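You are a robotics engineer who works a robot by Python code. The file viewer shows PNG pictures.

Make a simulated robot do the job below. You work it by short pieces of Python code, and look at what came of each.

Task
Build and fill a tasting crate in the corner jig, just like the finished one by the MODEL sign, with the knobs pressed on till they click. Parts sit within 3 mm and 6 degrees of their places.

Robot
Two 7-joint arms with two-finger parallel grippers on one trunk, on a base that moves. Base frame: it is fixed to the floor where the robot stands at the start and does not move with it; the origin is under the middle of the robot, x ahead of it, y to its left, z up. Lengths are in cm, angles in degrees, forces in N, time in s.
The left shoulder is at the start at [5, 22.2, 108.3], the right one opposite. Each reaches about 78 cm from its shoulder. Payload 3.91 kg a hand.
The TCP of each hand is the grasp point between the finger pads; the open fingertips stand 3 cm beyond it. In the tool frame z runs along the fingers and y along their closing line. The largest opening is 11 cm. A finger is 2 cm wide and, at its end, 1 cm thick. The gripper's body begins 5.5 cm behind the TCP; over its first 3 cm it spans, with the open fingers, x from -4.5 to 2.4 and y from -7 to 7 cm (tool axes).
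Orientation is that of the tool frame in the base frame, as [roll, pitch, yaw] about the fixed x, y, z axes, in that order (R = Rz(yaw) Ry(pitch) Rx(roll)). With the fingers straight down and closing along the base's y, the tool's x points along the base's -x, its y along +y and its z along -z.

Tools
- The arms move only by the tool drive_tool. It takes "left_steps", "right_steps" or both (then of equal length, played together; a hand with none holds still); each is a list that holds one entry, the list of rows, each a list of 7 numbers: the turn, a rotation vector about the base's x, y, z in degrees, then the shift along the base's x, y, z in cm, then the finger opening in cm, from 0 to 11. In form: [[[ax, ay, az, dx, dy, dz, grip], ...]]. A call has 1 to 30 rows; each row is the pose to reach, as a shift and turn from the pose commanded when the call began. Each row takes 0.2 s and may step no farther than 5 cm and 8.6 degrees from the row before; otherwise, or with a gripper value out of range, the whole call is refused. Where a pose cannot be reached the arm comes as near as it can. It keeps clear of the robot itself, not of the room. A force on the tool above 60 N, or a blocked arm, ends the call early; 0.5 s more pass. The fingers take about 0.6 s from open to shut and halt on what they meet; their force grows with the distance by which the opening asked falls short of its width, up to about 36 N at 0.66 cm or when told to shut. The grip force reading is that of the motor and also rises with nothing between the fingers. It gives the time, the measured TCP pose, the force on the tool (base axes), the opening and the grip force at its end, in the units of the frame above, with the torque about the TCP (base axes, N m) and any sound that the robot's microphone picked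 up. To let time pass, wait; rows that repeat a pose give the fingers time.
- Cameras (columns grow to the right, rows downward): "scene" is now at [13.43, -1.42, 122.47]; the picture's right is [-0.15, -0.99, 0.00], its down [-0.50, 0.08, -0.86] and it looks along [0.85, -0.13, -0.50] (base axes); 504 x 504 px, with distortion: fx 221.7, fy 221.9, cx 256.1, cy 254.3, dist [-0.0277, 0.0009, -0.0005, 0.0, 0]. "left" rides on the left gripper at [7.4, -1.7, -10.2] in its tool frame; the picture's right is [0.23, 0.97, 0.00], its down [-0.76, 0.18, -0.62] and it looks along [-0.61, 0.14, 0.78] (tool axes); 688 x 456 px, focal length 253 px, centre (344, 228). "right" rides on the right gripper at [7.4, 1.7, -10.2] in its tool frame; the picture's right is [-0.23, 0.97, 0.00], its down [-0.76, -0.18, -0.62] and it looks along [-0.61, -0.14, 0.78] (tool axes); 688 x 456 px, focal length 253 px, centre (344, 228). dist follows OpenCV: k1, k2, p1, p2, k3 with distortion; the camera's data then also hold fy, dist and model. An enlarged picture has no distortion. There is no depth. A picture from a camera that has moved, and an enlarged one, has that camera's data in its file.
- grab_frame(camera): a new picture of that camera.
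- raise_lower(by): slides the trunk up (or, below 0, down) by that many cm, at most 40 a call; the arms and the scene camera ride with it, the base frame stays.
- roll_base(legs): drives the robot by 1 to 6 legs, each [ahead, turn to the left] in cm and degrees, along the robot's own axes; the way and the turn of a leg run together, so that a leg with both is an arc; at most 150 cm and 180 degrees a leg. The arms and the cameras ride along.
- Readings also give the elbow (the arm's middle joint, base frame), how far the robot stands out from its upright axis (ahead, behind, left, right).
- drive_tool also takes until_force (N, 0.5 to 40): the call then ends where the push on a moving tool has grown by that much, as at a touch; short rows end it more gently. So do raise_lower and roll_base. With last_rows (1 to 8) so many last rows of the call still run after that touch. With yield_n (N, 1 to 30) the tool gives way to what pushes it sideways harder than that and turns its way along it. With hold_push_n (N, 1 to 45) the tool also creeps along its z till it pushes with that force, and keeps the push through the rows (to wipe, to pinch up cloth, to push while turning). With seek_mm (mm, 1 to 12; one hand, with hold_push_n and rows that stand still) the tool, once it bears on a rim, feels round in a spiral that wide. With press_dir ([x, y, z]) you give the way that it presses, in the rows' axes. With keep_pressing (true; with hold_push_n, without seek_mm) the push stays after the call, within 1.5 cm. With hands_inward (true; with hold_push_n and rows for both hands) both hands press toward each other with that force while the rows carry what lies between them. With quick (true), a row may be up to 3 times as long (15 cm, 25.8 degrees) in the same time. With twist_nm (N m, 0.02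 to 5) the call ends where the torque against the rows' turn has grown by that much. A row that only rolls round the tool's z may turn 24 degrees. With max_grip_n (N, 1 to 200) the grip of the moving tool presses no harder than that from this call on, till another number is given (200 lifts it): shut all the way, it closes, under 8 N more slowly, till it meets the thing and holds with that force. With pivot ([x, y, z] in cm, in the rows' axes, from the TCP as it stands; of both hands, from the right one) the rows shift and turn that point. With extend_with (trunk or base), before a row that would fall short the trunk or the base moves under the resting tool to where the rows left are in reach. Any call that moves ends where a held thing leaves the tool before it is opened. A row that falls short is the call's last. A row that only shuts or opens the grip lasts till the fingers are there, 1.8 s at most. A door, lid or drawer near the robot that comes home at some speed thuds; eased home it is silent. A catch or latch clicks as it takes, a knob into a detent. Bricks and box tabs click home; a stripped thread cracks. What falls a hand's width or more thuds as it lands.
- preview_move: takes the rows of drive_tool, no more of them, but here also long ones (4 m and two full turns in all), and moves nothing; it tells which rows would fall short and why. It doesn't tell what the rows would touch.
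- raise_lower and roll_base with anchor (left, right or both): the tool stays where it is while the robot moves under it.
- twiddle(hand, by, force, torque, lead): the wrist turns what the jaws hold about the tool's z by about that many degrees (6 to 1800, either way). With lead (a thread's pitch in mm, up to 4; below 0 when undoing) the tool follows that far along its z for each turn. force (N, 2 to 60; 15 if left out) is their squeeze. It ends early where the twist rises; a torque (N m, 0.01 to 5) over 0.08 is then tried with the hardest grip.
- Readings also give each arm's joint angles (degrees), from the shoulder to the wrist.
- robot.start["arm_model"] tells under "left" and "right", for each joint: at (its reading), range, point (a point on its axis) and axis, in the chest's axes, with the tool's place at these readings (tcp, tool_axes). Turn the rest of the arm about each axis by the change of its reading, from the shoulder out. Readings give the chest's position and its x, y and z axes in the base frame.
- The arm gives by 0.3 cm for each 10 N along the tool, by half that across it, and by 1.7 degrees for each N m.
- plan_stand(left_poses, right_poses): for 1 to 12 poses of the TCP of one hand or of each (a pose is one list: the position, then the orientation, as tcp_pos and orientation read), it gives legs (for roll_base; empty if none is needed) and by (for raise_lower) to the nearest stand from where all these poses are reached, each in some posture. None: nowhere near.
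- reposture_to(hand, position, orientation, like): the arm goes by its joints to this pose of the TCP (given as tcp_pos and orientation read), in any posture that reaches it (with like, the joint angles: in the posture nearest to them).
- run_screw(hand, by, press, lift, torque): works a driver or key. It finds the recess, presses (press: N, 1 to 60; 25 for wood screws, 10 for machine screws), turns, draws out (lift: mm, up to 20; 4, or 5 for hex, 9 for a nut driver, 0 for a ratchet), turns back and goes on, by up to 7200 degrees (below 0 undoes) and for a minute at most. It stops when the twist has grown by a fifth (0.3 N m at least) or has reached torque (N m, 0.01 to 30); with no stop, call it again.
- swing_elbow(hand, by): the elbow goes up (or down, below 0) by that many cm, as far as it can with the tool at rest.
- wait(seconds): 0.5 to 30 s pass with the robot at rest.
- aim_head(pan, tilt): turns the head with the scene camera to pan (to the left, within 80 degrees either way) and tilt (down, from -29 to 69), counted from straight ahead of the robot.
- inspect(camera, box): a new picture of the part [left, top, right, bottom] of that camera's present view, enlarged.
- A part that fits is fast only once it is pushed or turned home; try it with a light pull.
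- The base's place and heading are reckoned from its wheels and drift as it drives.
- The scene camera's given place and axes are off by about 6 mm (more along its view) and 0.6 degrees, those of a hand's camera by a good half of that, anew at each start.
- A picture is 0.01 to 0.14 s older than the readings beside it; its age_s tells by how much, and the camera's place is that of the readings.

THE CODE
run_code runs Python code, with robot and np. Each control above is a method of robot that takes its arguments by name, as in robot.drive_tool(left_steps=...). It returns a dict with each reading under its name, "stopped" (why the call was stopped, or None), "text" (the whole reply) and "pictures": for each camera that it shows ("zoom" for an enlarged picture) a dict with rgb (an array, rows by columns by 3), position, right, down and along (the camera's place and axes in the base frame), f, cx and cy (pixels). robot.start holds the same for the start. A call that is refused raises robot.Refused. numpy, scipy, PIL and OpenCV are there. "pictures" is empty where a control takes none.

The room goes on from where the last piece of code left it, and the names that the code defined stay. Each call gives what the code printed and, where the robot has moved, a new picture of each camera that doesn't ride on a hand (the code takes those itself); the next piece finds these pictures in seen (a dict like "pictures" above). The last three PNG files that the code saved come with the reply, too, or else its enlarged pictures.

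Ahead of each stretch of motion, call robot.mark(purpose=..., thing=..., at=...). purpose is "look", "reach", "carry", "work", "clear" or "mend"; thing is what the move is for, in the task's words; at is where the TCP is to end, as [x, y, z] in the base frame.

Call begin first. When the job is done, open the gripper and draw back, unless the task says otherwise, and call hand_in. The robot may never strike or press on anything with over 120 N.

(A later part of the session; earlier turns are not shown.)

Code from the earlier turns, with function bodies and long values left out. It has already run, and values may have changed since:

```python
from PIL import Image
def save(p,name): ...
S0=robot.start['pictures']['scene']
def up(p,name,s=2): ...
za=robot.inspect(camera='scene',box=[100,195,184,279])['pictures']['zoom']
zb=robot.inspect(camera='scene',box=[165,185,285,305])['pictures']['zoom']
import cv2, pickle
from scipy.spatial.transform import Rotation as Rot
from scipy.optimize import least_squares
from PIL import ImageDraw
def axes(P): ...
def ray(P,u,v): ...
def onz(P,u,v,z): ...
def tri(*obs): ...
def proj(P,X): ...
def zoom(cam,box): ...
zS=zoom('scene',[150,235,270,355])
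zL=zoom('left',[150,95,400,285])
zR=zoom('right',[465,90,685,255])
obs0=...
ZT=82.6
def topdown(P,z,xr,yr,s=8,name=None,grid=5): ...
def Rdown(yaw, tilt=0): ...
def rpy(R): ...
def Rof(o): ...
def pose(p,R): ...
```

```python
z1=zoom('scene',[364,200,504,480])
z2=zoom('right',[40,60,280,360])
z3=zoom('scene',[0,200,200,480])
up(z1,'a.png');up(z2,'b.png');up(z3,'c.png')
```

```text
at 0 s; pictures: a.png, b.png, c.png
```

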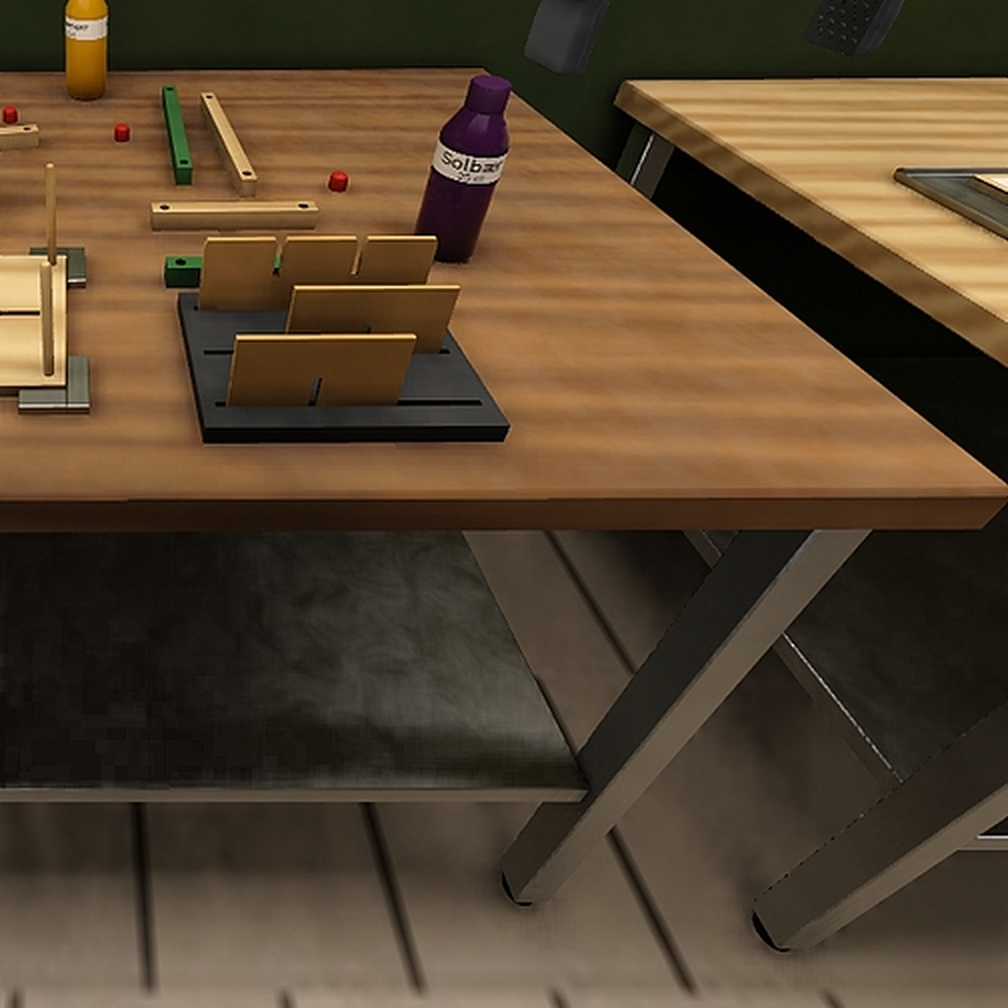

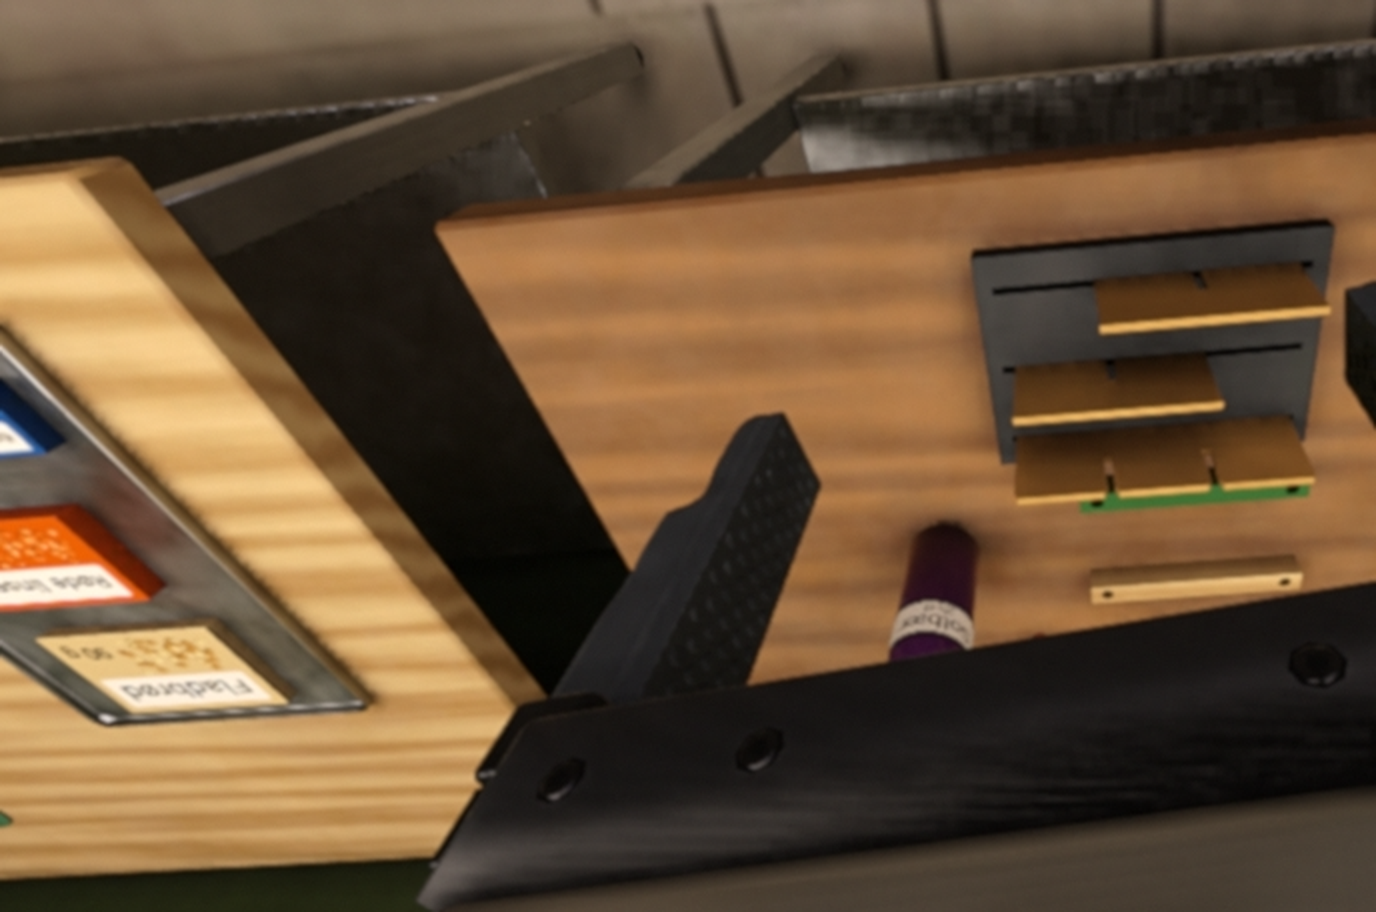

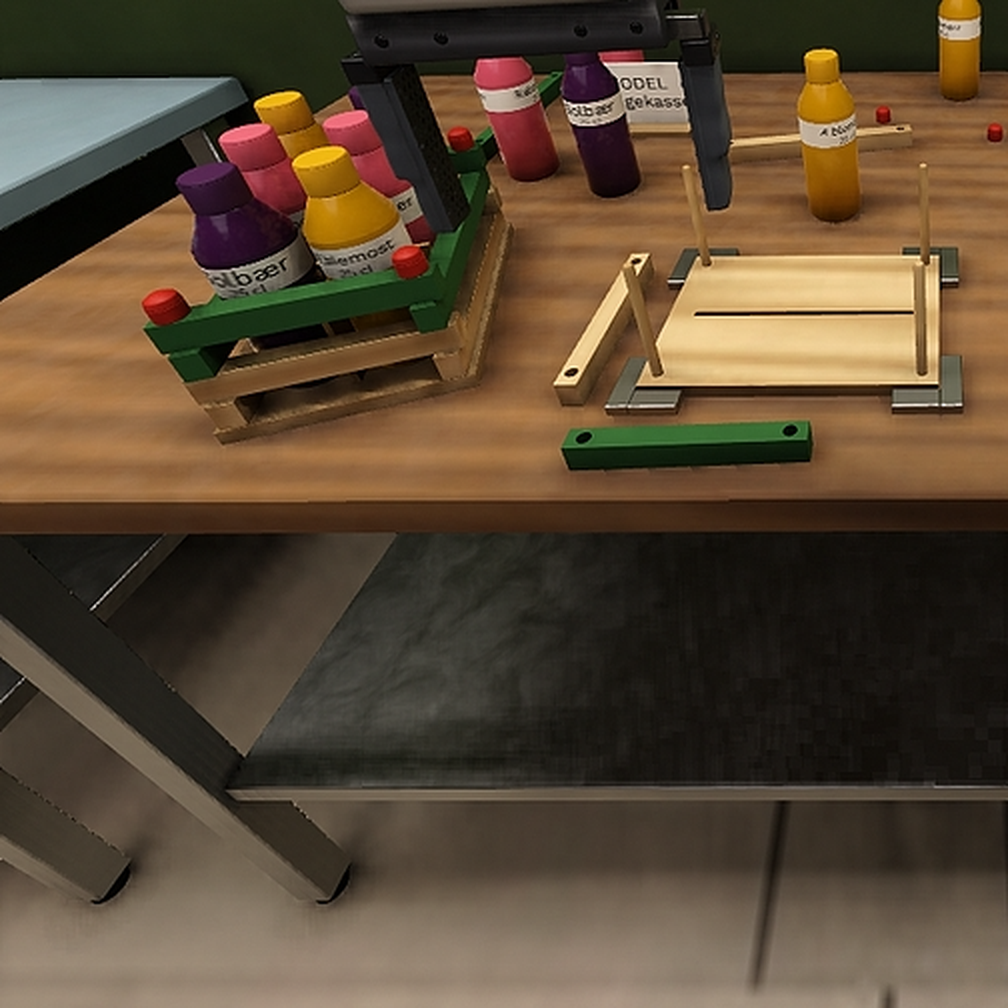

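```python
robot.mark(purpose='look',thing='room between base and table',at=[45.3,10.8,106.4])
r=robot.aim_head(pan=-8.6,tilt=69)
print(r['text'])
S1=r['pictures']['scene'] if r['pictures'] else robot.grab_frame(camera='scene')['pictures']['scene']
print({k:v for k,v in S1.items() if k!='rgb'})
up(S1,'a.png')
```

```text
t: 1.4
left_tcp_pos: [45.33, 10.84, 106.43]
left_orientation: [179.9, 0.1, -180.0]
left_force: [-0.6, 0.3, 1.1]
left_torque: [-0.01, -0.02, 0.0]
left_width: 10.99
left_grip_force: 0.2
left_joint angles: [108.4, 27.8, -83.2, 87.0, -74.1, 105.8, -117.6]
left_elbow: [30.83, 34.26, 117.13]
right_tcp_pos: [36.63, -28.71, 114.98]
right_orientation: [-180.0, 0.0, 179.9]
right_force: [-0.6, 0.2, -0.2]
right_torque: [0.01, 0.02, 0.0]
right_width: 11.01
right_grip_force: 0.1
right_joint angles: [-16.0, 132.6, 40.7, 98.7, -46.4, 98.7, -146.3]
right_elbow: [12.62, -43.12, 128.18]
trunk travel left (down, up): [-32.5, 15.7]
robot x, y, heading: [0.24, -0.0, 0.1]
stands out: [49.9, 29.3, 40.8, 50.7]
chest position: [-0.05, -0.0, 108.26]
chest axes: [[1.0, 0.0, 0.0], [0.0, 1.0, 0.0], [0.0, 0.0, 1.0]]
head pan, tilt: [-8.6, 68.8]
{'position': array([  9.73,  -0.87, 117.12]), 'right': array([-0.15, -0.99,  0.  ]), 'down': array([-0.92,  0.14, -0.36]), 'along': array([ 0.36, -0.05, -0.93]), 'f': 221.7, 'cx': 256.1, 'cy': 254.3, 'fy': 221.9, 'dist': array([-0.03,  0.  , -0.  ,  0.  ,  0.  ]), 'model': 'radial', 'age_s': 0.044}
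at 1 s; pictures: scene, a.png
```

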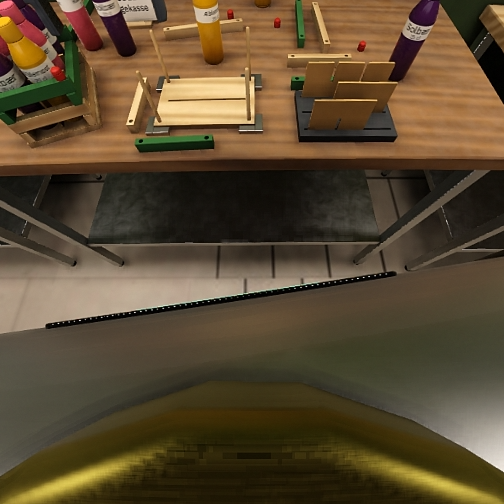

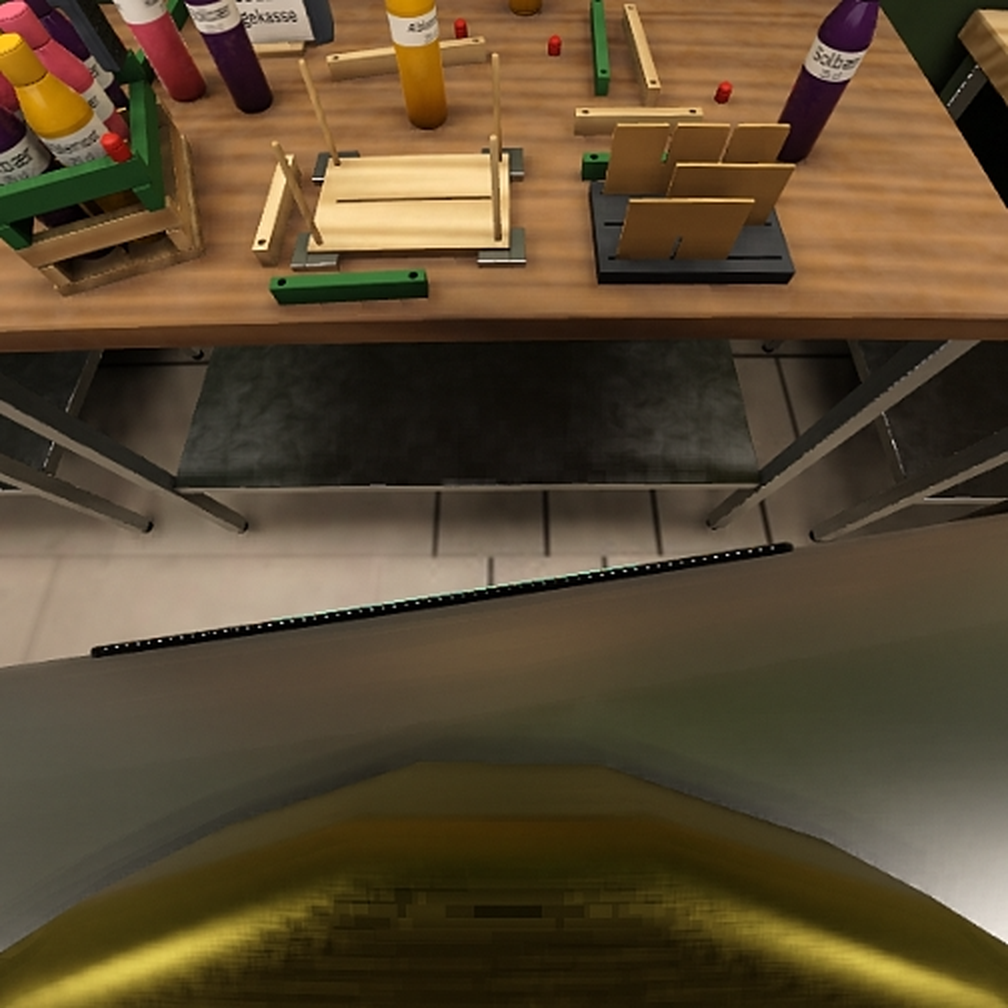

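```python
import time
TH=-8.6
A_=np.array([np.cos(np.radians(TH)),np.sin(np.radians(TH)),0]);B_=np.array([-A_[1],A_[0],0])
def W(a,b,z): return a*A_+b*B_+np.array([0,0,z])
def AB(p): p=np.array(p,float); return np.array([p@A_,p@B_,p[2]])
def runlegs(legs,x=0.24,y=0,h=0.1):
    for d,t in legs:
        if abs(t)<1e-6: x+=d*np.cos(np.radians(h));y+=d*np.sin(np.radians(h))
        else:
            Rr=d/np.radians(t); x+=Rr*(np.sin(np.radians(h+t))-np.sin(np.radians(h))); y-=Rr*(np.cos(np.radians(h+t))-np.cos(np.radians(h)))
        h+=t
    return x,y,h
t0=time.time()
for b in (-40,-20,0,20,40):
  for a in (92,96,99,102):
    r=robot.plan_stand(right_poses=[pose(W(a,b,86),Rdown(-8))])
    if r['legs'] is None: print(a,b,None); break
    x,y,h=runlegs(r['legs']); print(a,b,'stand',AB([x,y,0])[:2],round(h-TH,1),r['by'])
print(time.time()-t0)
```

```text
92 -40 stand [ 15.56 -50.73] 98.7 0.0
96 -40 None
92 -20 stand [16.2  -5.12] 68.7 0.0
96 -20 None
92 0 stand [16.2  -5.12] 68.7 0.0
96 0 None
92 20 None
92 40 stand [15.7  47.91] 68.7 0.0
96 40 None
6.178823709487915
at 1 s; pictures: scene
```

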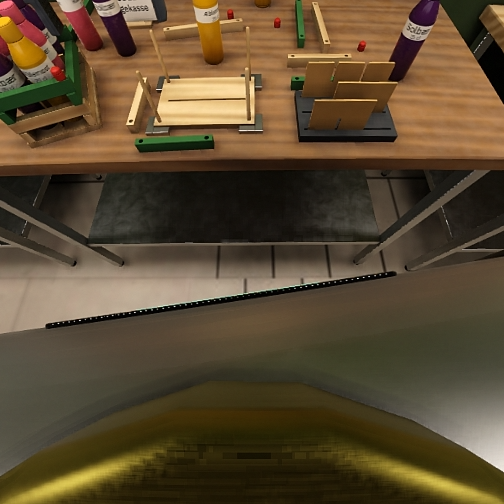

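```python
AM=robot.start['arm_model']
def rotm(a,t):
    a=np.array(a,float);a=a/np.linalg.norm(a);K=np.array([[0,-a[2],a[1]],[a[2],0,-a[0]],[-a[1],a[0],0]])
    return np.eye(3)+np.sin(t)*K+(1-np.cos(t))*K@K
def fk(h,q,full=False):
    m=AM[h];R=np.eye(3);p=np.zeros(3);pts=[];axs=[]
    for i in range(7):
        c=np.array(m['point'][i]);a=np.array(m['axis'][i])
        pts.append(R@c+p);axs.append(R@a)
        Ri=rotm(a,np.radians(q[i]-m['at'][i]));p=R@(c-Ri@c)+p;R=R@Ri
    T=R@np.array(m['tcp'])+p;RT=R@np.array(m['tool_axes']).T
    return (T,RT,np.array(pts),np.array(axs)) if full else (T,RT)
for h in ('left','right'):
    T,RT,pts,axs=fk(h,[0,0,0,2,0,0,0],True);print(h,T,'\n',RT,'\n',pts,'\n',axs)
    print([ (q4,round(np.linalg.norm(np.diff(fk(h,[0,0,0,q4,0,0,0],True)[2][[1,5]],axis=0)),1)) for q4 in (2,10,15,20,25,30,40,60,90,120,135,144)])
# shelf / table edge from the two head poses
print(tri((S0,107/2,850/2),(S1,177/2,488/2)), tri((S0,808/2,857/2),(S1,762/2,483/2)))
print([AB(onz(S1,u/2,v/2,0)) for u,v in ((245,531),(712,528))],[AB(onz(S0,u/2,v/2,0)) for u,v in ((167,913),(770,916))])
print([AB(onz(S1,u/2,v/2,ZT)) for u,v in ((0,331),(500,319),(1000,317))])
```

```text
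left [  6.66  22.22 -77.61] 
 [[-1.   -0.    0.03]
 [-0.    1.   -0.  ]
 [-0.03 -0.   -1.  ]] 
 [[  5.    15.78   0.  ]
 [  5.    22.22   0.  ]
 [  5.    22.22  -8.93]
 [  7.    22.21 -29.77]
 [  5.32  22.22 -39.05]
 [  6.    22.22 -58.62]
 [  6.2   22.22 -64.12]] 
 [[ 0.   -1.    0.  ]
 [ 1.    0.   -0.  ]
 [ 0.    0.    1.  ]
 [ 0.   -1.   -0.  ]
 [-0.03  0.    1.  ]
 [ 0.   -1.    0.  ]
 [-0.03  0.    1.  ]]
[(2, np.float64(58.6)), (10, np.float64(58.7)), (15, np.float64(58.6)), (20, np.float64(58.4)), (25, np.float64(58.0)), (30, np.float64(57.6)), (40, np.float64(56.4)), (60, np.float64(52.7)), (90, np.float64(44.3)), (120, np.float64(32.8)), (135, np.float64(26.1)), (144, np.float64(21.9))]
right [  6.67 -22.22 -77.6 ] 
 [[-1.   -0.    0.03]
 [-0.    1.    0.  ]
 [-0.03  0.   -1.  ]] 
 [[  5.   -15.78   0.  ]
 [  5.   -22.22   0.  ]
 [  5.   -22.21  -8.94]
 [  7.   -22.22 -29.76]
 [  5.32 -22.22 -39.03]
 [  6.   -22.22 -58.61]
 [  6.2  -22.22 -64.11]] 
 [[ 0.   -1.    0.  ]
 [-1.    0.    0.  ]
 [-0.    0.   -1.  ]
 [ 0.   -1.   -0.  ]
 [ 0.03  0.   -1.  ]
 [ 0.   -1.   -0.  ]
 [ 0.03  0.   -1.  ]]
[(2, np.float64(58.6)), (10, np.float64(58.7)), (15, np.float64(58.6)), (20, np.float64(58.4)), (25, np.float64(58.0)), (30, np.float64(57.6)), (40, np.float64(56.4)), (60, np.float64(52.7)), (90, np.float64(44.2)), (120, np.float64(32.8)), (135, np.float64(26.1)), (144, np.float64(21.9))]
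(array([63.76, 72.51, 21.12]), [0.04, 0.04]) (array([ 34.84, -48.29,  47.47]), [0.3, 0.3])
[array([48.37, 75.61,  0.  ]), array([ 49.37, -55.36,   0.  ])] [array([48.81, 75.66,  0.  ]), array([ 48.91, -55.  ,   0.  ])]
[array([42.86, 53.89, 82.6 ]), array([43.58,  1.84, 82.6 ]), array([ 44.74, -50.72,  82.6 ])]
at 1 s; pictures: none, as the robot has not moved
```

```python
zm=zoom('scene',[0,0,130,130])
zr=zoom('scene',[280,0,420,140])
up(zm,'a.png');up(zr,'b.png')
zq=zoom('right',[300,120,460,280]);up(zq,'c.png')
```

```text
at 1 s; pictures: a.png, b.png, c.png
```

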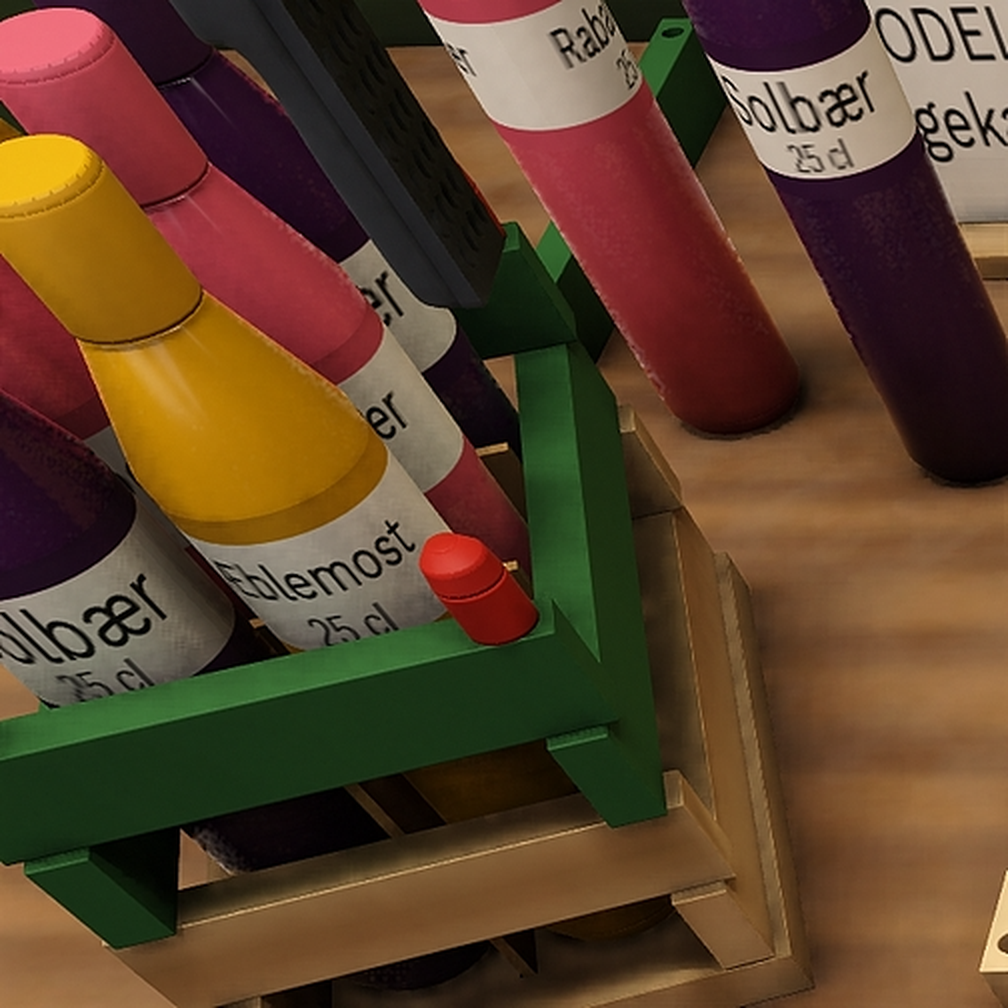

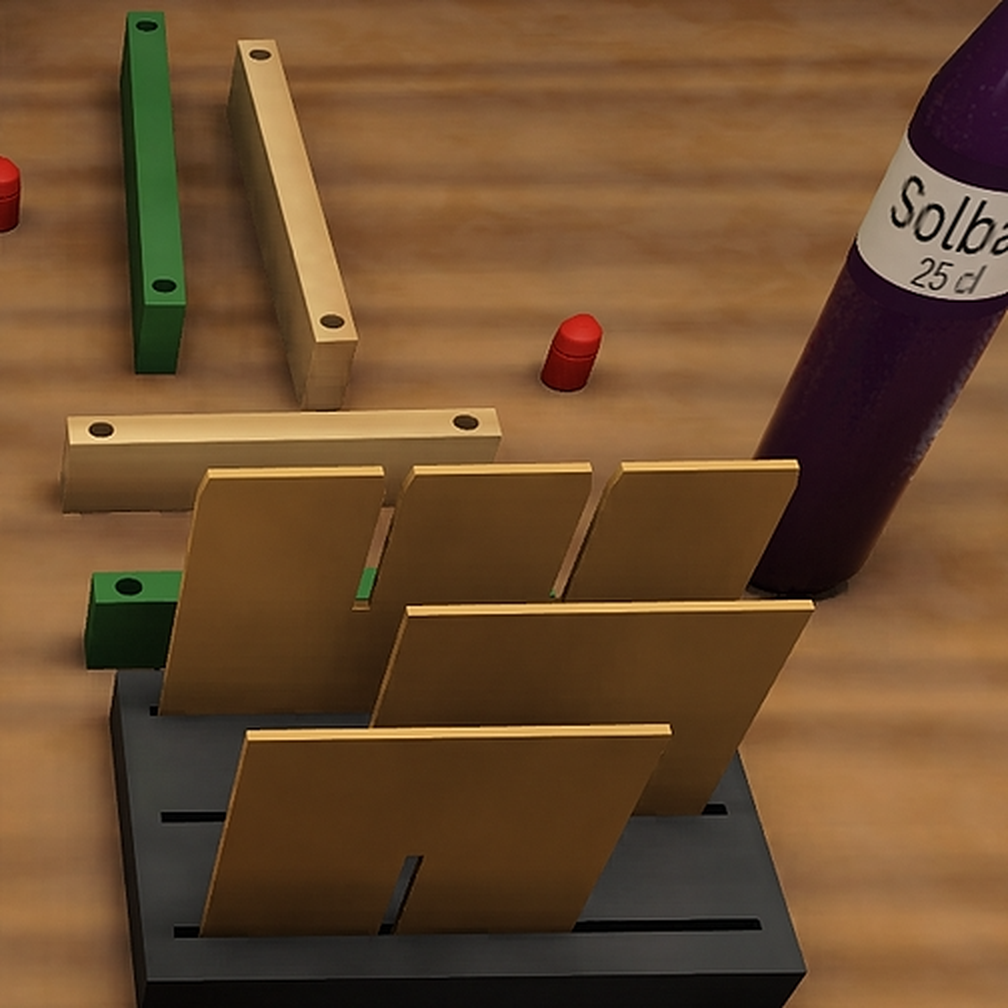

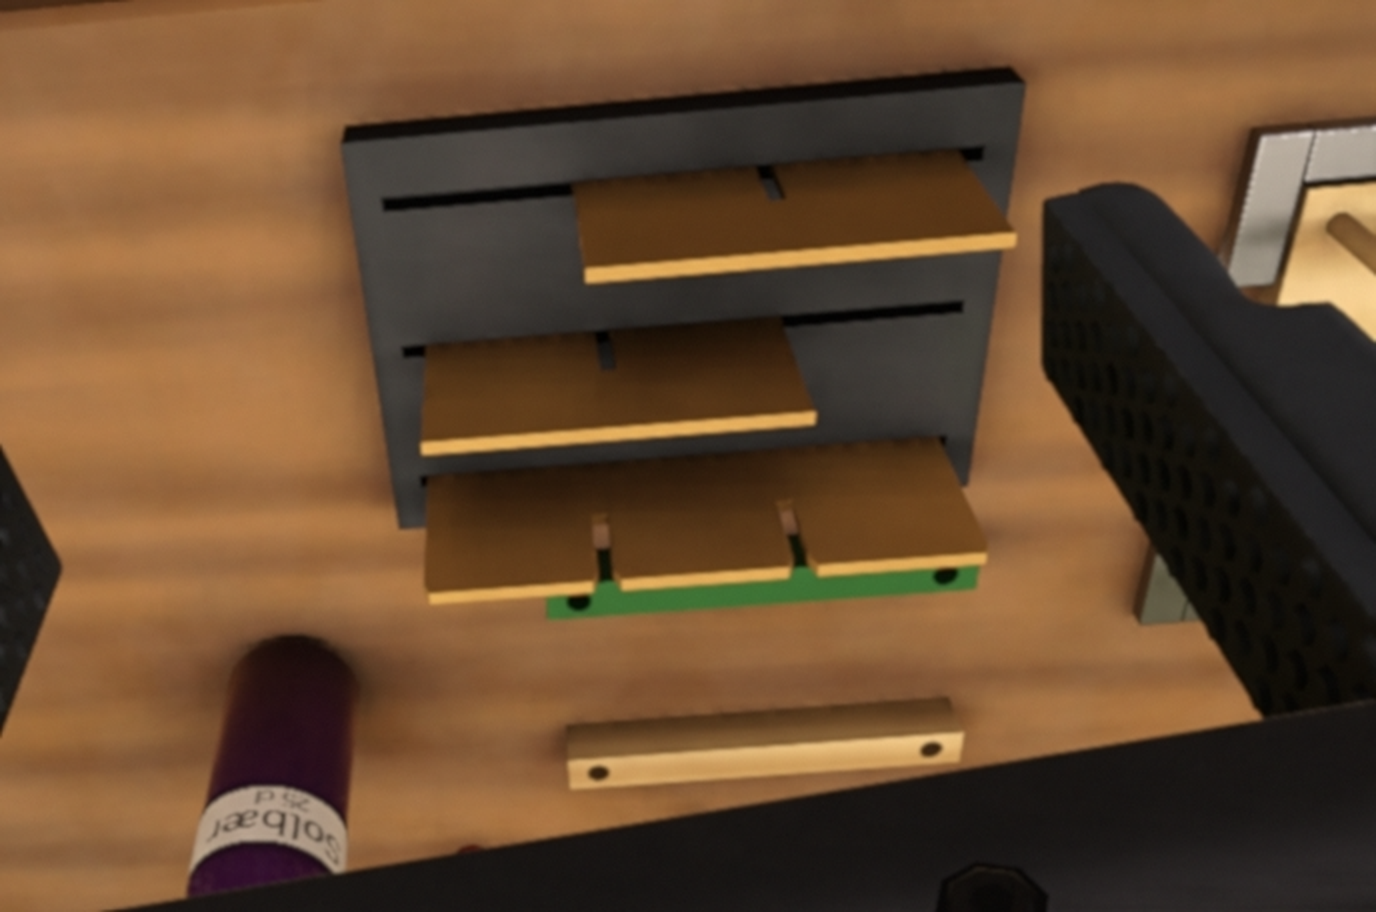

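```python
OBS=[]  # (name,cam,P,u,v,sigma_px,stand)
def add(name,cam,P,U,V,s=2,sig=1.0,stand=0): OBS.append((name,cam,{k:v for k,v in P.items() if k!='rgb'},U/s,V/s,sig,stand))
camof={id(zS):'scene',id(zL):'left',id(zR):'right'}
for k,o in obs0.items():
    for P,u,v in o: add(k,camof[id(P)],P,u,v)
add('FRtop','scene',zS,852,102)
for k,u,v in [('gLAf',146,26),('gLAn',164,286),('wLBf',260,54),('wLBn',332,321),('wSBl',101,429),('wSBr',465,422),('gSBl',128,586),('dLl',208,470),('dLr',798,464),('dMl',408,610),('dMr',812,605),('dFl',246,735),('dFr',671,729),('rackl',148,979),('rackr',806,972)]: add(k,'scene',zr,u,v)
for k,u,v in [('wSBl',931,749),('wSBr',598,773),('gSBl',945,575),('gSBr',578,601),('dLl',986,557),('dLr',430,597),('dMl',816,417),('dMr',421,447),('dFl',1016,239),('dFr',586,275),('rackl',1025,83),('rackr',343,142)]: add(k,'right',zq,u,v)
add('wLAr','scene',zb,668,430);add('wLAl','scene',zb,250,466,sig=2)
add('gLBf','scene',za,519,313);add('gLBn','scene',za,259,539);add('gLBf','scene',zm,671,33)
CAL={c:np.zeros(6) for c in ('scene','left','right')}
SIG={'scene':np.array([.45,.45,.45,.4,.4,.7]),'left':np.array([.25]*3+[.25]*3),'right':np.array([.25]*3+[.25]*3)}
def corr(P,cam,c=None):
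    c=CAL[cam] if c is None else c
    M=axes(P);Q=dict(P);M2=M@Rot.from_rotvec(np.radians(c[:3])).as_matrix()
    Q['position']=np.array(P['position'])+M@c[3:];Q['right'],Q['down'],Q['along']=M2.T
    return Q
PT={}
holes=['g1hR','g1hL','w1hF','w1hN','gLAf','gLAn','wLBf','wLBn','wSBl','wSBr','gSBl','gSBr','wLAr','wLAl','gLBf','gLBn','g1cNR']
def cons0(p):
    r=[];zh=np.mean([p[k][2] for k in holes]);r+=[(p[k][2]-zh)/.02 for k in holes]
    D=lambda a,b:np.linalg.norm(p[a]-p[b])
    tops=['NRtop','NLtop','FLtop','FRtop'];zt=np.mean([p[k][2] for k in tops]);r+=[(p[k][2]-zt)/.02 for k in tops]
    r+=list((p['NRtop']+p['FLtop']-p['NLtop']-p['FRtop'])/.02);r.append((D('NRtop','FLtop')-D('NLtop','FRtop'))/.02)
    Lg=D('NRtop','NLtop');Sh=D('NLtop','FLtop')
    r+=[(D(a,b)-Lg)/.02 for a,b in (('gLAf','gLAn'),('wLBf','wLBn'),('wLAr','wLAl'),('gLBf','gLBn'))]
    r+=[(D(a,b)-Sh)/.02 for a,b in (('g1hR','g1hL'),('w1hF','w1hN'),('wSBl','wSBr'),('gSBl','gSBr'))]
    r+=[(p['baseNR'][2]-p[k][2])/.02 for k in ('baseNL','groL')]+[(p['rackl'][2]-p['rackr'][2])/.02]
    r+=[(p[a+'l'][2]-p[a+'r'][2])/.02 for a in ('dL','dM','dF')]+[(p['dMl'][2]-p['dFl'][2])/.02]
    return r
def BA(OBS,cons,verbose=True):
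    names=sorted({o[0] for o in OBS});cams=['scene','left','right']
    for n in names:
        if n not in PT:
            oo=[(o[2],o[3],o[4]) for o in OBS if o[0]==n]
            PT[n]=onz(*oo[0],84.5) if len({o[1] for o in OBS if o[0]==n})<2 else tri(*oo)[0]
    x0=np.r_[np.concatenate([CAL[c] for c in cams]),np.concatenate([PT[n] for n in names])]
    groups={}
    for i,o in enumerate(OBS): groups.setdefault((o[1],tuple(o[2]['position']),tuple(o[2]['along']),o[2]['f'],o[2]['cx'],o[2]['cy']),[]).append(i)
    def res(x):
        cal={c:x[6*i:6*i+6] for i,c in enumerate(cams)};p={n:x[18+3*i:21+3*i] for i,n in enumerate(names)}
        r=np.zeros((len(OBS),2))
        for g,ii in groups.items():
            Q=corr(OBS[ii[0]][2],g[0],cal[g[0]]);uv=proj(Q,[p[OBS[i][0]] for i in ii]).reshape(-1,2)
            r[ii]=(uv-np.array([[OBS[i][3],OBS[i][4]] for i in ii]))/np.array([[OBS[i][5]] for i in ii])
        return np.r_[r.ravel(),np.concatenate([cal[c]/SIG[c] for c in cams]),cons(p)]
    s=least_squares(res,x0,loss='soft_l1',f_scale=2)
    for i,c in enumerate(cams): CAL[c]=s.x[6*i:6*i+6]
    cov=np.linalg.inv(s.jac.T@s.jac);sd=np.sqrt(np.diag(cov))
    for i,n in enumerate(names): PT[n]=s.x[18+3*i:21+3*i]
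    if verbose:
        for i,c in enumerate(cams): print(c,CAL[c],sd[6*i:6*i+6])
        for i,n in enumerate(names): print(n,PT[n],'AB',AB(PT[n])[:2],sd[18+3*i:21+3*i])
        rr=s.fun[:2*len(OBS)].reshape(-1,2);print('rms',np.sqrt((rr**2).mean()),[(OBS[i][0],OBS[i][1],rr[i]) for i in range(len(OBS)) if np.abs(rr[i]).max()>1.5])
BA(OBS,cons0)
print(np.linalg.norm(PT['NRtop']-PT['NLtop']),np.linalg.norm(PT['FLtop']-PT['NLtop']))
```

```text
scene [-0.64 -0.58  0.25  0.02 -0.07 -0.  ] [0.1  0.09 0.07 0.19 0.15 0.1 ]
left [ 0.    0.2   0.12  0.13 -0.07  0.12] [0.18 0.2  0.14 0.18 0.18 0.21]
right [ 0.02  0.16  0.3  -0.14  0.1  -0.63] [0.14 0.14 0.12 0.21 0.18 0.17]
FLtop [68.31 11.49 93.38] AB [65.83 21.57] [0.38 0.21 0.27]
FRtop [65.56 -7.38 93.38] AB [65.93  2.51] [0.36 0.19 0.27]
NLtop [55.33 13.37 93.38] AB [52.71 21.5 ] [0.3  0.21 0.27]
NRtop [52.59 -5.49 93.38] AB [52.82  2.44] [0.28 0.18 0.27]
baseNL [54.38 14.69 83.6 ] AB [51.57 22.66] [0.31 0.23 0.34]
baseNR [51.28 -6.53 83.6 ] AB [51.68  1.22] [0.28 0.19 0.34]
dFl [ 47.51 -16.94  90.02] AB [49.51 -9.64] [0.26 0.2  0.28]
dFr [ 45.87 -28.14  90.02] AB [ 49.56 -20.97] [0.25 0.24 0.28]
dLl [ 57.36 -18.09  90.77] AB [59.42 -9.31] [0.32 0.21 0.28]
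dLr [ 54.85 -34.74  90.77] AB [ 59.43 -26.15] [0.31 0.28 0.28]
dMl [ 51.7  -22.58  90.02] AB [ 54.49 -14.59] [0.29 0.22 0.28]
dMr [ 50.04 -33.75  90.02] AB [ 54.53 -25.89] [0.28 0.27 0.28]
g1cNR [46.88  2.5  84.65] AB [45.98  9.49] [0.26 0.19 0.32]
g1hL [49.15 16.67 84.65] AB [46.11 23.84] [0.27 0.23 0.32]
g1hR [47.76  3.63 84.66] AB [46.68 10.74] [0.26 0.19 0.32]
gLAf [ 98.43 -26.53  84.66] AB [101.29 -11.51] [0.59 0.29 0.33]
gLAn [ 79.69 -23.04  84.65] AB [ 82.24 -10.86] [0.49 0.26 0.32]
gLBf [113.55  36.57  84.65] AB [106.8   53.14] [0.7  0.34 0.33]
gLBn [94.68 39.25 84.66] AB [87.74 52.96] [0.59 0.36 0.33]
gSBl [ 62.78 -17.95  84.65] AB [64.75 -8.37] [0.36 0.22 0.32]
gSBr [ 60.85 -30.93  84.66] AB [ 64.8  -21.48] [0.36 0.27 0.33]
groL [61.76 11.6  83.61] AB [59.33 20.71] [0.36 0.22 0.34]
rackl [ 45.85 -14.96  84.07] AB [47.57 -7.94] [0.25 0.2  0.32]
rackr [ 42.94 -34.45  84.07] AB [ 47.61 -27.64] [0.25 0.27 0.32]
w1hF [68.32 17.19 84.66] AB [64.98 27.21] [0.4  0.24 0.33]
w1hN [55.34 19.03 84.66] AB [51.87 27.1 ] [0.32 0.25 0.33]
wLAl [89.72 11.4  84.66] AB [87.01 24.68] [0.65 0.24 0.33]
wLAr [90.28 -7.65 84.66] AB [90.4   5.93] [0.56 0.22 0.33]
wLBf [ 95.35 -30.73  84.66] AB [ 98.87 -16.13] [0.57 0.31 0.33]
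wLBn [ 76.4  -28.72  84.65] AB [ 79.83 -16.97] [0.46 0.29 0.32]
wSBl [ 71.4  -18.82  84.66] AB [73.41 -7.93] [0.42 0.23 0.33]
wSBr [ 69.59 -31.81  84.65] AB [ 73.57 -21.04] [0.41 0.28 0.33]
rms 0.4140796153988289 [('g1cNR', 'scene', array([-2.91, -0.7 ]))]
19.058570942013453 13.113053703037926
at 1 s; pictures: none, as the robot has not moved
```

```python
def Rz(d): return Rot.from_euler('z',d,degrees=True).as_matrix()
RNG=np.array(AM['right']['range'])
def ik(h,p,R,q0,wm=1.0,it=60):
    q=np.array(q0,float);mid=RNG.mean(1);half=np.diff(RNG)[:,0]/2
    for k in range(it):
        T,RT,pts,axs=fk(h,q,True)
        e=np.r_[p-T,20*Rot.from_matrix(R@RT.T).as_rotvec()]
        J=np.vstack([np.cross(axs,T-pts).T,20*axs.T])
        Jp=J.T@np.linalg.inv(J@J.T+0.3*np.eye(6))
        u=(q-mid)/half; g=-u**5*0.15*wm*(k<it-8); g[3]=0
        dq=Jp@e+(np.eye(7)-np.linalg.pinv(J)@J)@g
        dq*=min(1,0.3/np.abs(dq).max()) if np.abs(dq).max()>0 else 1
        q=np.clip(q+np.degrees(dq),RNG[:,0],RNG[:,1])
    T,RT,pts,axs=fk(h,q,True)
    return q,np.linalg.norm(np.r_[p-T,20*Rot.from_matrix(R@RT.T).as_rotvec()]),pts
def tochest(stand,a,b,z,psi,tilt=0):
    sa,sb,H,cz=stand
    return Rz(-H)@np.array([a-sa,b-sb,z-cz]),Rz(-H)@Rdown(psi,tilt)
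seq=[('wLA',88.7,15.3,86,100,0),('far long',65.9,12,86,90,0),('wLB',89.3,-16.5,86,0,0),('near long',52.8,12,86,90,0),('near long hi',52.8,12,98,90,0),('wSA',58.4,27.1,86,0,0),('left short',59.3,21.5,88,0,0),('wSB',73.5,-14.5,86,90,0),('right short',59.3,2.5,88,0,0),('right short hi',59.3,2.5,98,0,0),('gLA',91.8,-11.2,86,0,0),('gSA',46.4,17.3,86,90,0),('gSB',64.8,-15,86,90,0),('dL',59.4,-17.7,91,90,0),('dF',49.5,-15,91,90,0),('dM',54.5,-20,91,90,0),('knobNR',52.8,2.5,95,0,0),('knob',97,8,86,10,10),('bottleP',71,-35,98,0,0),('bottle hi',56,6,110,45,0)]
def trystand(stand,seq,h='right'):
    q=np.array(AM[h]['at']);print('stand',stand)
    for n,a,b,z,psi,t in seq:
        p,R=tochest(stand,a,b,z,psi,t);q,e,pts=ik(h,p,R,q)
        el=Rz(stand[2])@pts[3]+np.array([stand[0],stand[1],stand[3]])
        print('%-14s'%n,q.round(0),'err %.1f'%e,'d %.0f'%np.linalg.norm(pts[5]-pts[1]),'elbow',el.round(0))
trystand((16.5,-2,60,113),seq)
trystand((16.5,-8,85,113),seq)
```

```text
stand (16.5, -2, 60, 113)
wLA            [ -66.  126.   62.   33.  -57.   86. -172.] err 32.8 d 57 elbow [ 67.  -5. 120.]
far long       [ -46.  118.   18.  113.  -83.   54. -172.] err 0.5 d 36 elbow [ 67. -12. 122.]
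wLB            [  23.   99.  -58.   62.  -64.   65. -160.] err 0.0 d 52 elbow [ 64. -24. 116.]
near long      [  60.   69.  -77.  134. -107.   87. -146.] err 0.0 d 27 elbow [ 67. -13. 107.]
near long hi   [  94.   71.  -85.  136.  -82.   95. -145.] err 0.0 d 26 elbow [ 68. -12. 114.]
wSA            [ 83.  47. -95.  97. -96.  80. -69.] err 0.0 d 42 elbow [ 67.  -0. 110.]
left short     [ 84.  58. -94. 109. -96.  83. -69.] err 0.0 d 37 elbow [ 68.  -6. 111.]
wSB            [  71.  120.  -97.  111.  -89.   65. -172.] err 16.9 d 37 elbow [ 55. -33. 117.]
right short    [  56.   98.  -74.  138. -100.   75.  -78.] err 0.0 d 25 elbow [ 63. -25. 115.]
right short hi [ 48. 104. -42. 139. -79.  87. -81.] err 0.0 d 24 elbow [ 62. -26. 118.]
gLA            [  45.   87.  -60.   53.  -82.   77. -156.] err 0.0 d 54 elbow [ 65. -21. 111.]
gSA            [  78.   51.  -95.  130. -105.   84. -130.] err 0.0 d 28 elbow [ 67.  -3. 109.]
gSB            [  44.  130.  -90.  130.  -90.   44. -172.] err 13.2 d 28 elbow [ 53. -31. 126.]
dL             [  62.  147.  -93.  141.  -89.   60. -172.] err 15.6 d 23 elbow [ 43. -36. 124.]
dF             [   4.  147.  -90.  144. -147.    8. -153.] err 12.4 d 22 elbow [ 53. -19. 137.]
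dM             [  -1.  147.  -95.  144. -148.   -5. -157.] err 2.2 d 22 elbow [ 54. -18. 137.]
knobNR         [ 12. 116. -17. 144. -81.  66. -67.] err 5.4 d 22 elbow [ 61. -23. 126.]
knob           [  75.   52.  -73.   19. -101.   73. -163.] err 0.0 d 58 elbow [ 67.  -3. 108.]
bottleP        [  77.  147.  -85.   96.  -80.   86. -170.] err 0.0 d 42 elbow [ 42. -38. 118.]
bottle hi      [  11.  118.   15.  131.  -52.   90. -123.] err 0.0 d 28 elbow [ 60. -23. 128.]
stand (16.5, -8, 85, 113)
wLA            [   9.   84.  -16.   53.  -91.   81. -172.] err 20.4 d 54 elbow [ 69.  -5. 110.]
far long       [  26.  113.  -61.  120.  -86.   52. -172.] err 0.3 d 33 elbow [ 67. -11. 122.]
wLB            [  84.  126. -109.   62.  -75.   71. -162.] err 0.0 d 52 elbow [ 63. -23. 114.]
near long      [  49.  100.  -75.  141. -106.   69. -140.] err 0.0 d 23 elbow [ 68. -10. 116.]
near long hi   [  50.  109.  -45.  143.  -77.   84. -146.] err 0.0 d 22 elbow [ 67. -13. 120.]
wSA            [  53.   76.  -63.  106. -100.   84.  -66.] err 0.0 d 38 elbow [ 68.   0. 108.]
left short     [ 49.  89. -60. 117. -96.  80. -66.] err 0.0 d 34 elbow [ 69.  -5. 112.]
wSB            [  77.  147. -108.  111.  -88.   63. -172.] err 18.0 d 37 elbow [ 55. -30. 118.]
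right short    [ 51. 130. -87. 143. -98.  54. -79.] err 0.0 d 22 elbow [ 62. -21. 124.]
right short hi [ 69. 138. -70. 144. -76.  81. -88.] err 0.0 d 22 elbow [ 59. -26. 121.]
gLA            [  87.  117. -109.   55.  -76.   73. -159.] err 0.0 d 54 elbow [ 65. -19. 113.]
gSA            [  67.   79.  -86.  138. -107.   81. -125.] err 0.0 d 25 elbow [ 68.  -1. 110.]
gSB            [  52.  147. -115.  130.  -88.   37. -172.] err 14.3 d 28 elbow [ 55. -26. 127.]
dL             [  34.  147. -116.  144.  -85.   29. -172.] err 16.3 d 22 elbow [ 55. -21. 132.]
dF             [  19.  147. -130.  144. -162.    6. -151.] err 9.5 d 22 elbow [ 56. -15. 135.]
dM             [  14.  147. -133.  144. -142.  -10. -171.] err 4.2 d 22 elbow [ 56. -14. 136.]
knobNR         [ -13.  147.  -57.  144. -143.   -8.   -7.] err 9.1 d 22 elbow [ 57.  -0. 136.]
knob           [ -66.  116.  -39.   38. -158.  -53.   -5.] err 1.3 d 57 elbow [ 67.   4. 116.]
bottleP        [ -10.  114. -147.   91. -114.  -74.  -85.] err 4.2 d 44 elbow [ 67.  -7. 124.]
bottle hi      [ -66.  147. -122.  144. -127. -114.  -96.] err 22.5 d 22 elbow [ 59.  15. 124.]
at 1 s; pictures: none, as the robot has not moved
```

```python
cL=corr(zL,'left');cS=corr(zS,'scene');cR=corr(zR,'right')
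f=lambda P,u,v,z:AB(onz(P,u/2,v/2,z))
c=[f(cL,u,v,84.65) for u,v in ((656,53),(648,115),(1236,255),(1214,309))]
print('slat top corners',c,np.linalg.norm(c[0]-c[1]),np.linalg.norm(c[2]-c[3]),np.linalg.norm(c[0]-c[2]))
print('hole',np.linalg.norm(f(cL,680,100,84.65)-f(cL,718,100,84.65)))
# slat height: bottom corner under (656,53)
def height(P,top,U,V):
    o,d=ray(P,U/2,V/2);t=np.linalg.lstsq(d[:2,None],(top-o)[:2],rcond=None)[0][0];return (o+t*d)[2]
top=onz(cL,656/2,53/2,84.65);print('slat bottom',height(cL,top,678,32))
top=onz(cS,574/2,777/2,84.65);print('slat bottom',height(cS,top,576,831))
top=onz(cR,652/2,142/2,84.65);print('slat bottom',height(cR,top,606,124))
print('dowel dia',np.linalg.norm(f(cS,836,612,83.6)-f(cS,862,612,83.6)),'tip',np.linalg.norm(f(cS,832,343,93.38)-f(cS,851,343,93.38)))
print('groove',f(cL,916,587,83.6),f(cL,920,577,83.6),f(cL,503,461,83.6),f(cL,507,450,83.6))
cb=corr(zb,'scene');ca=corr(za,'scene');cr=corr(zr,'scene');cS0=corr(S0,'scene')
ZT=82.45
print('yellow near front',f(cb,505,665,ZT),'far',f(cb,815,361,ZT),'purple',f(ca,730,739,ZT),'pink',f(ca,445,685,ZT),'purpleR',f(cr,795,596,ZT))
print('knobs',f(cb,627,414,ZT),f(cb,903,458,ZT),f(cr,565,380,ZT))
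print('sign',f(ca,790,527,ZT),f(ca,990,527,ZT))
print('edge',[f(cS0,u,v,ZT) for u,v in ((0,690),(500,688),(1000,686))],'legs',[f(cS0,u,v,0) for u,v in ((167,913),(770,916))])
```

```text
slat top corners [array([46.01,  9.52, 84.65]), array([47.5 ,  9.62, 84.65]), array([45.22, 24.92, 84.65]), array([46.8 , 25.07, 84.65])] 1.4989905641275756 1.580348643539777 15.417293400816725
hole 0.938651229930824
slat bottom 82.32648381497435
slat bottom 82.62263115573509
slat bottom 82.67255166607151
dowel dia 0.7603383610193737 tip 0.5033413444208955
groove [59.56 20.69 83.6 ] [59.12 20.68 83.6 ] [59.71  7.27 83.6 ] [59.27  7.34 83.6 ]
yellow near front [74.11 11.61 82.45] far [102.94  -1.02  82.45] purple [78.88 34.81 82.45] pink [82.13 44.88 82.45] purpleR [ 67.48 -32.75  82.45]
knobs [96.67  8.42 82.45] [91.74 -5.01 82.45] [ 80.45 -26.75  82.45]
sign [92.8  38.04 82.45] [92.72 31.12 82.45]
edge [array([42.48, 56.76, 82.45]), array([43.67,  2.44, 82.45]), array([ 43.12, -50.91,  82.45])] legs [array([47.07, 77.17,  0.  ]), array([ 47.7 , -53.34,   0.  ])]
at 1 s; pictures: none, as the robot has not moved
```

```python
for a,b in ((80,-30),(83,-30),(86,-20),(88,-15),(85,0)):
    r=robot.plan_stand(right_poses=[pose(W(a,b,86),Rdown(-8))])
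    if r['legs'] is None: print(a,b,None); continue
    x,y,h=runlegs(r['legs']); print(a,b,'stand',AB([x,y,0])[:2],round(h-TH,1),r['by'])
# gripper body extents of the left hand from scene picture (near face x=42.9)
def onx(P,u,v,x):
    o,d=ray(P,u,v);return o+d*(x-o[0])/d[0]
for u,v in ((153,362),(160,400),(350,345),(356,390),(172,428),(360,418),(195,330),(245,322),(222,392),(268,383),(185,305),(302,300)):
    print((u,v),onx(cS0,u/2,v/2,42.9)-[45.33,10.84,106.43], onx(cS0,u/2,v/2,38)-[45.33,10.84,106.43])
ST=robot.start
def rowsfrom(p0,R0,poses,g):
    return [[*map(float,Rot.from_matrix(R@R0.T).as_rotvec(degrees=True)),*map(float,p-p0),g] for p,R in poses]
def prevstand(stand,seq):
    ps=[]
    for n,a,b,z,psi,t in seq:
        p,R=tochest(stand,a,b,z,psi,t);ps.append((p+np.array(ST['chest position']),R))
    r=robot.preview_move(right_steps=[rowsfrom(np.array(ST['right_tcp_pos']),Rof(ST['right_orientation']),ps,4)])
    print([ (i+1,s[0]) for i,s in enumerate(seq)]);print(r['text'])
seqA=[('wLAhi',86,15.3,104,-80,0),('wLA',88.7,15.3,86,-80,0),('up',88,15,104,-80,0),('FLhi',65.9,12,102,-90,0),('FL',65.9,12,87,-90,0),('up',65.9,12,100,-90,0),('wLBhi',87,-16.5,98,0,0),('wLB',88,-16.5,86,0,0),('up',86,-15,102,0,0),('NLhi',52.8,12,100,-90,0),('NL',52.8,12,87,-90,0),('up',52.8,12,100,-90,0),('wSBhi',73.5,-14.5,100,-90,0),('wSB',73.5,-14.5,86,-90,0),('up',73.5,-14.5,100,-90,0),('RShi',59.3,2.5,100,0,0),('RS',59.3,2.5,89,0,0)]
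prevstand((16.4,-2,60,114),seqA)
```

```text
80 -30 stand [16.2  -5.12] 38.7 0.0
83 -30 stand [16.2  -5.12] 38.7 0.0
86 -20 stand [16.2  -5.12] 68.7 0.0
88 -15 stand [16.2  -5.12] 68.7 0.0
85 0 stand [16.2  -5.12] 68.7 0.0
(153, 362) [-2.43  5.15 10.48] [-7.33  2.25 11.41]
(160, 400) [-2.43  5.62  8.2 ] [-7.33  2.64  9.51]
(350, 345) [-2.43 -6.43 10.91] [-7.33 -7.4  11.77]
(356, 390) [-2.43 -6.29  8.13] [-7.33 -7.28  9.46]
(172, 428) [-2.43  5.59  6.36] [-7.33  2.61  7.99]
(360, 418) [-2.43 -6.21  6.26] [-7.33 -7.22  7.9 ]
(195, 330) [-2.43  2.18 12.14] [-7.33 -0.23 12.8 ]
(245, 322) [-2.43 -0.72 12.46] [-7.33 -2.64 13.06]
(222, 392) [-2.43  1.83  8.47] [-7.33 -0.52  9.74]
(268, 383) [-2.43 -1.04  8.87] [-7.33 -2.91 10.07]
(185, 305) [-2.43  2.26 13.49] [-7.33 -0.16 13.93]
(302, 300) [-2.43 -4.19 13.51] [-7.33 -5.54 13.95]
[(1, 'wLAhi'), (2, 'wLA'), (3, 'up'), (4, 'FLhi'), (5, 'FL'), (6, 'up'), (7, 'wLBhi'), (8, 'wLB'), (9, 'up'), (10, 'NLhi'), (11, 'NL'), (12, 'up'), (13, 'wSBhi'), (14, 'wSB'), (15, 'up'), (16, 'RShi'), (17, 'RS')]
right hand would fall short: row 2, 3 (row 2: joint 1 at its end (1 is at the shoulder); short by 5.5 cm and 0.0 degrees; another posture of the arm reaches the last pose; with extend_with the robot looks for a place from which the rows are in reach)
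at 1 s; pictures: scene
```

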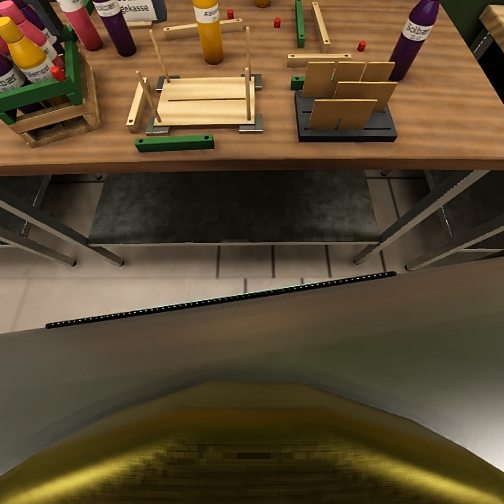

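```python
def brief(r,h=('right',)):
    global ST
    if 'right_tcp_pos' in r: ST=r
    s='t %.1f stopped=%s base=%s chestz=%.1f'%(r['t'],r['stopped'],r.get('robot x, y, heading'),r['chest position'][2])
    for k in h:
        s+='\n %s pos %s ori %s F %s T %s w %s gf %s q %s elbow %s'%(k,r[k+'_tcp_pos'],r[k+'_orientation'],r[k+'_force'],r[k+'_torque'],r[k+'_width'],r[k+'_grip_force'],r[k+'_joint angles'],r[k+'_elbow'])
    extra=[l for l in r['text'].split('\n') if not l.startswith(('t:','left_','right_','trunk travel','robot x','stands out','chest','head pan'))]
    if extra: s+='\n '+' | '.join(extra)
    print(s)
robot.mark(purpose='reach',thing='long wooden slat',at=[float(x) for x in W(88.7,15.3,86)])
r=robot.raise_lower(by=5.5);brief(r)
r=robot.roll_base(legs=[[0,-17.5],[16.3,0],[0,68.8]]);brief(r,('left','right'))
r=robot.aim_head(pan=-55,tilt=42);brief(r,())
```

```text
t 2.7 stopped=None base=[0.24, -0.0, 0.1] chestz=113.8
 right pos [36.61, -28.75, 120.38] ori [-180.0, 0.0, 179.9] F [-0.8, 0.3, -0.2] T [-0.02, 0.03, 0.04] w 11.01 gf 0.1 q [-16.0, 132.5, 40.7, 98.7, -46.5, 98.7, -146.3] elbow [12.02, -43.39, 133.46]
t 8.2 stopped=None base=[15.26, -4.77, 51.8] chestz=113.8
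 left pos [35.02, 37.45, 112.09] ori [180.0, 0.0, -128.2] F [0.8, -0.9, -0.3] T [0.0, -0.02, 0.0] w 10.99 gf 0.0 q [108.3, 27.9, -83.2, 87.1, -74.1, 105.8, -117.5] elbow [7.36, 40.69, 122.63]
 right pos [60.86, 6.32, 120.34] ori [-180.0, -0.1, -128.3] F [0.7, -0.2, 0.2] T [-0.04, 0.01, 0.01] w 11.01 gf 0.0 q [-16.0, 132.6, 40.7, 98.6, -46.4, 98.7, -146.3] elbow [57.11, -21.97, 133.81]
t 9.7 stopped=None base=[15.26, -4.77, 51.8] chestz=113.8
at 10 s; pictures: scene
```

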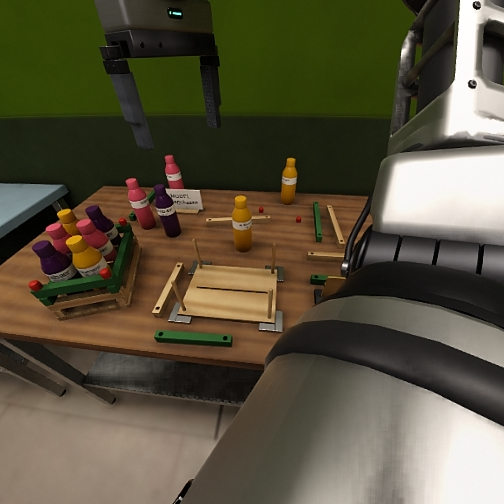

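```python
S2=seen['scene']
print({k:v for k,v in S2.items() if k!='rgb'})
z2a=zoom('scene',[100,145,220,265]);z2b=zoom('scene',[145,220,295,370]);z2c=zoom('scene',[200,150,360,310])
up(z2a,'a.png');up(z2b,'b.png');up(z2c,'c.png')
```

```text
{'position': array([ 26.82,  -2.07, 126.08]), 'right': array([-0.05, -1.  ,  0.  ]), 'down': array([-0.67,  0.04, -0.74]), 'along': array([ 0.74, -0.04, -0.67]), 'f': 221.7, 'cx': 256.1, 'cy': 254.3, 'fy': 221.9, 'dist': array([-0.03,  0.  , -0.  ,  0.  ,  0.  ]), 'model': 'radial', 'age_s': 0.025}
at 10 s; pictures: a.png, b.png, c.png
```

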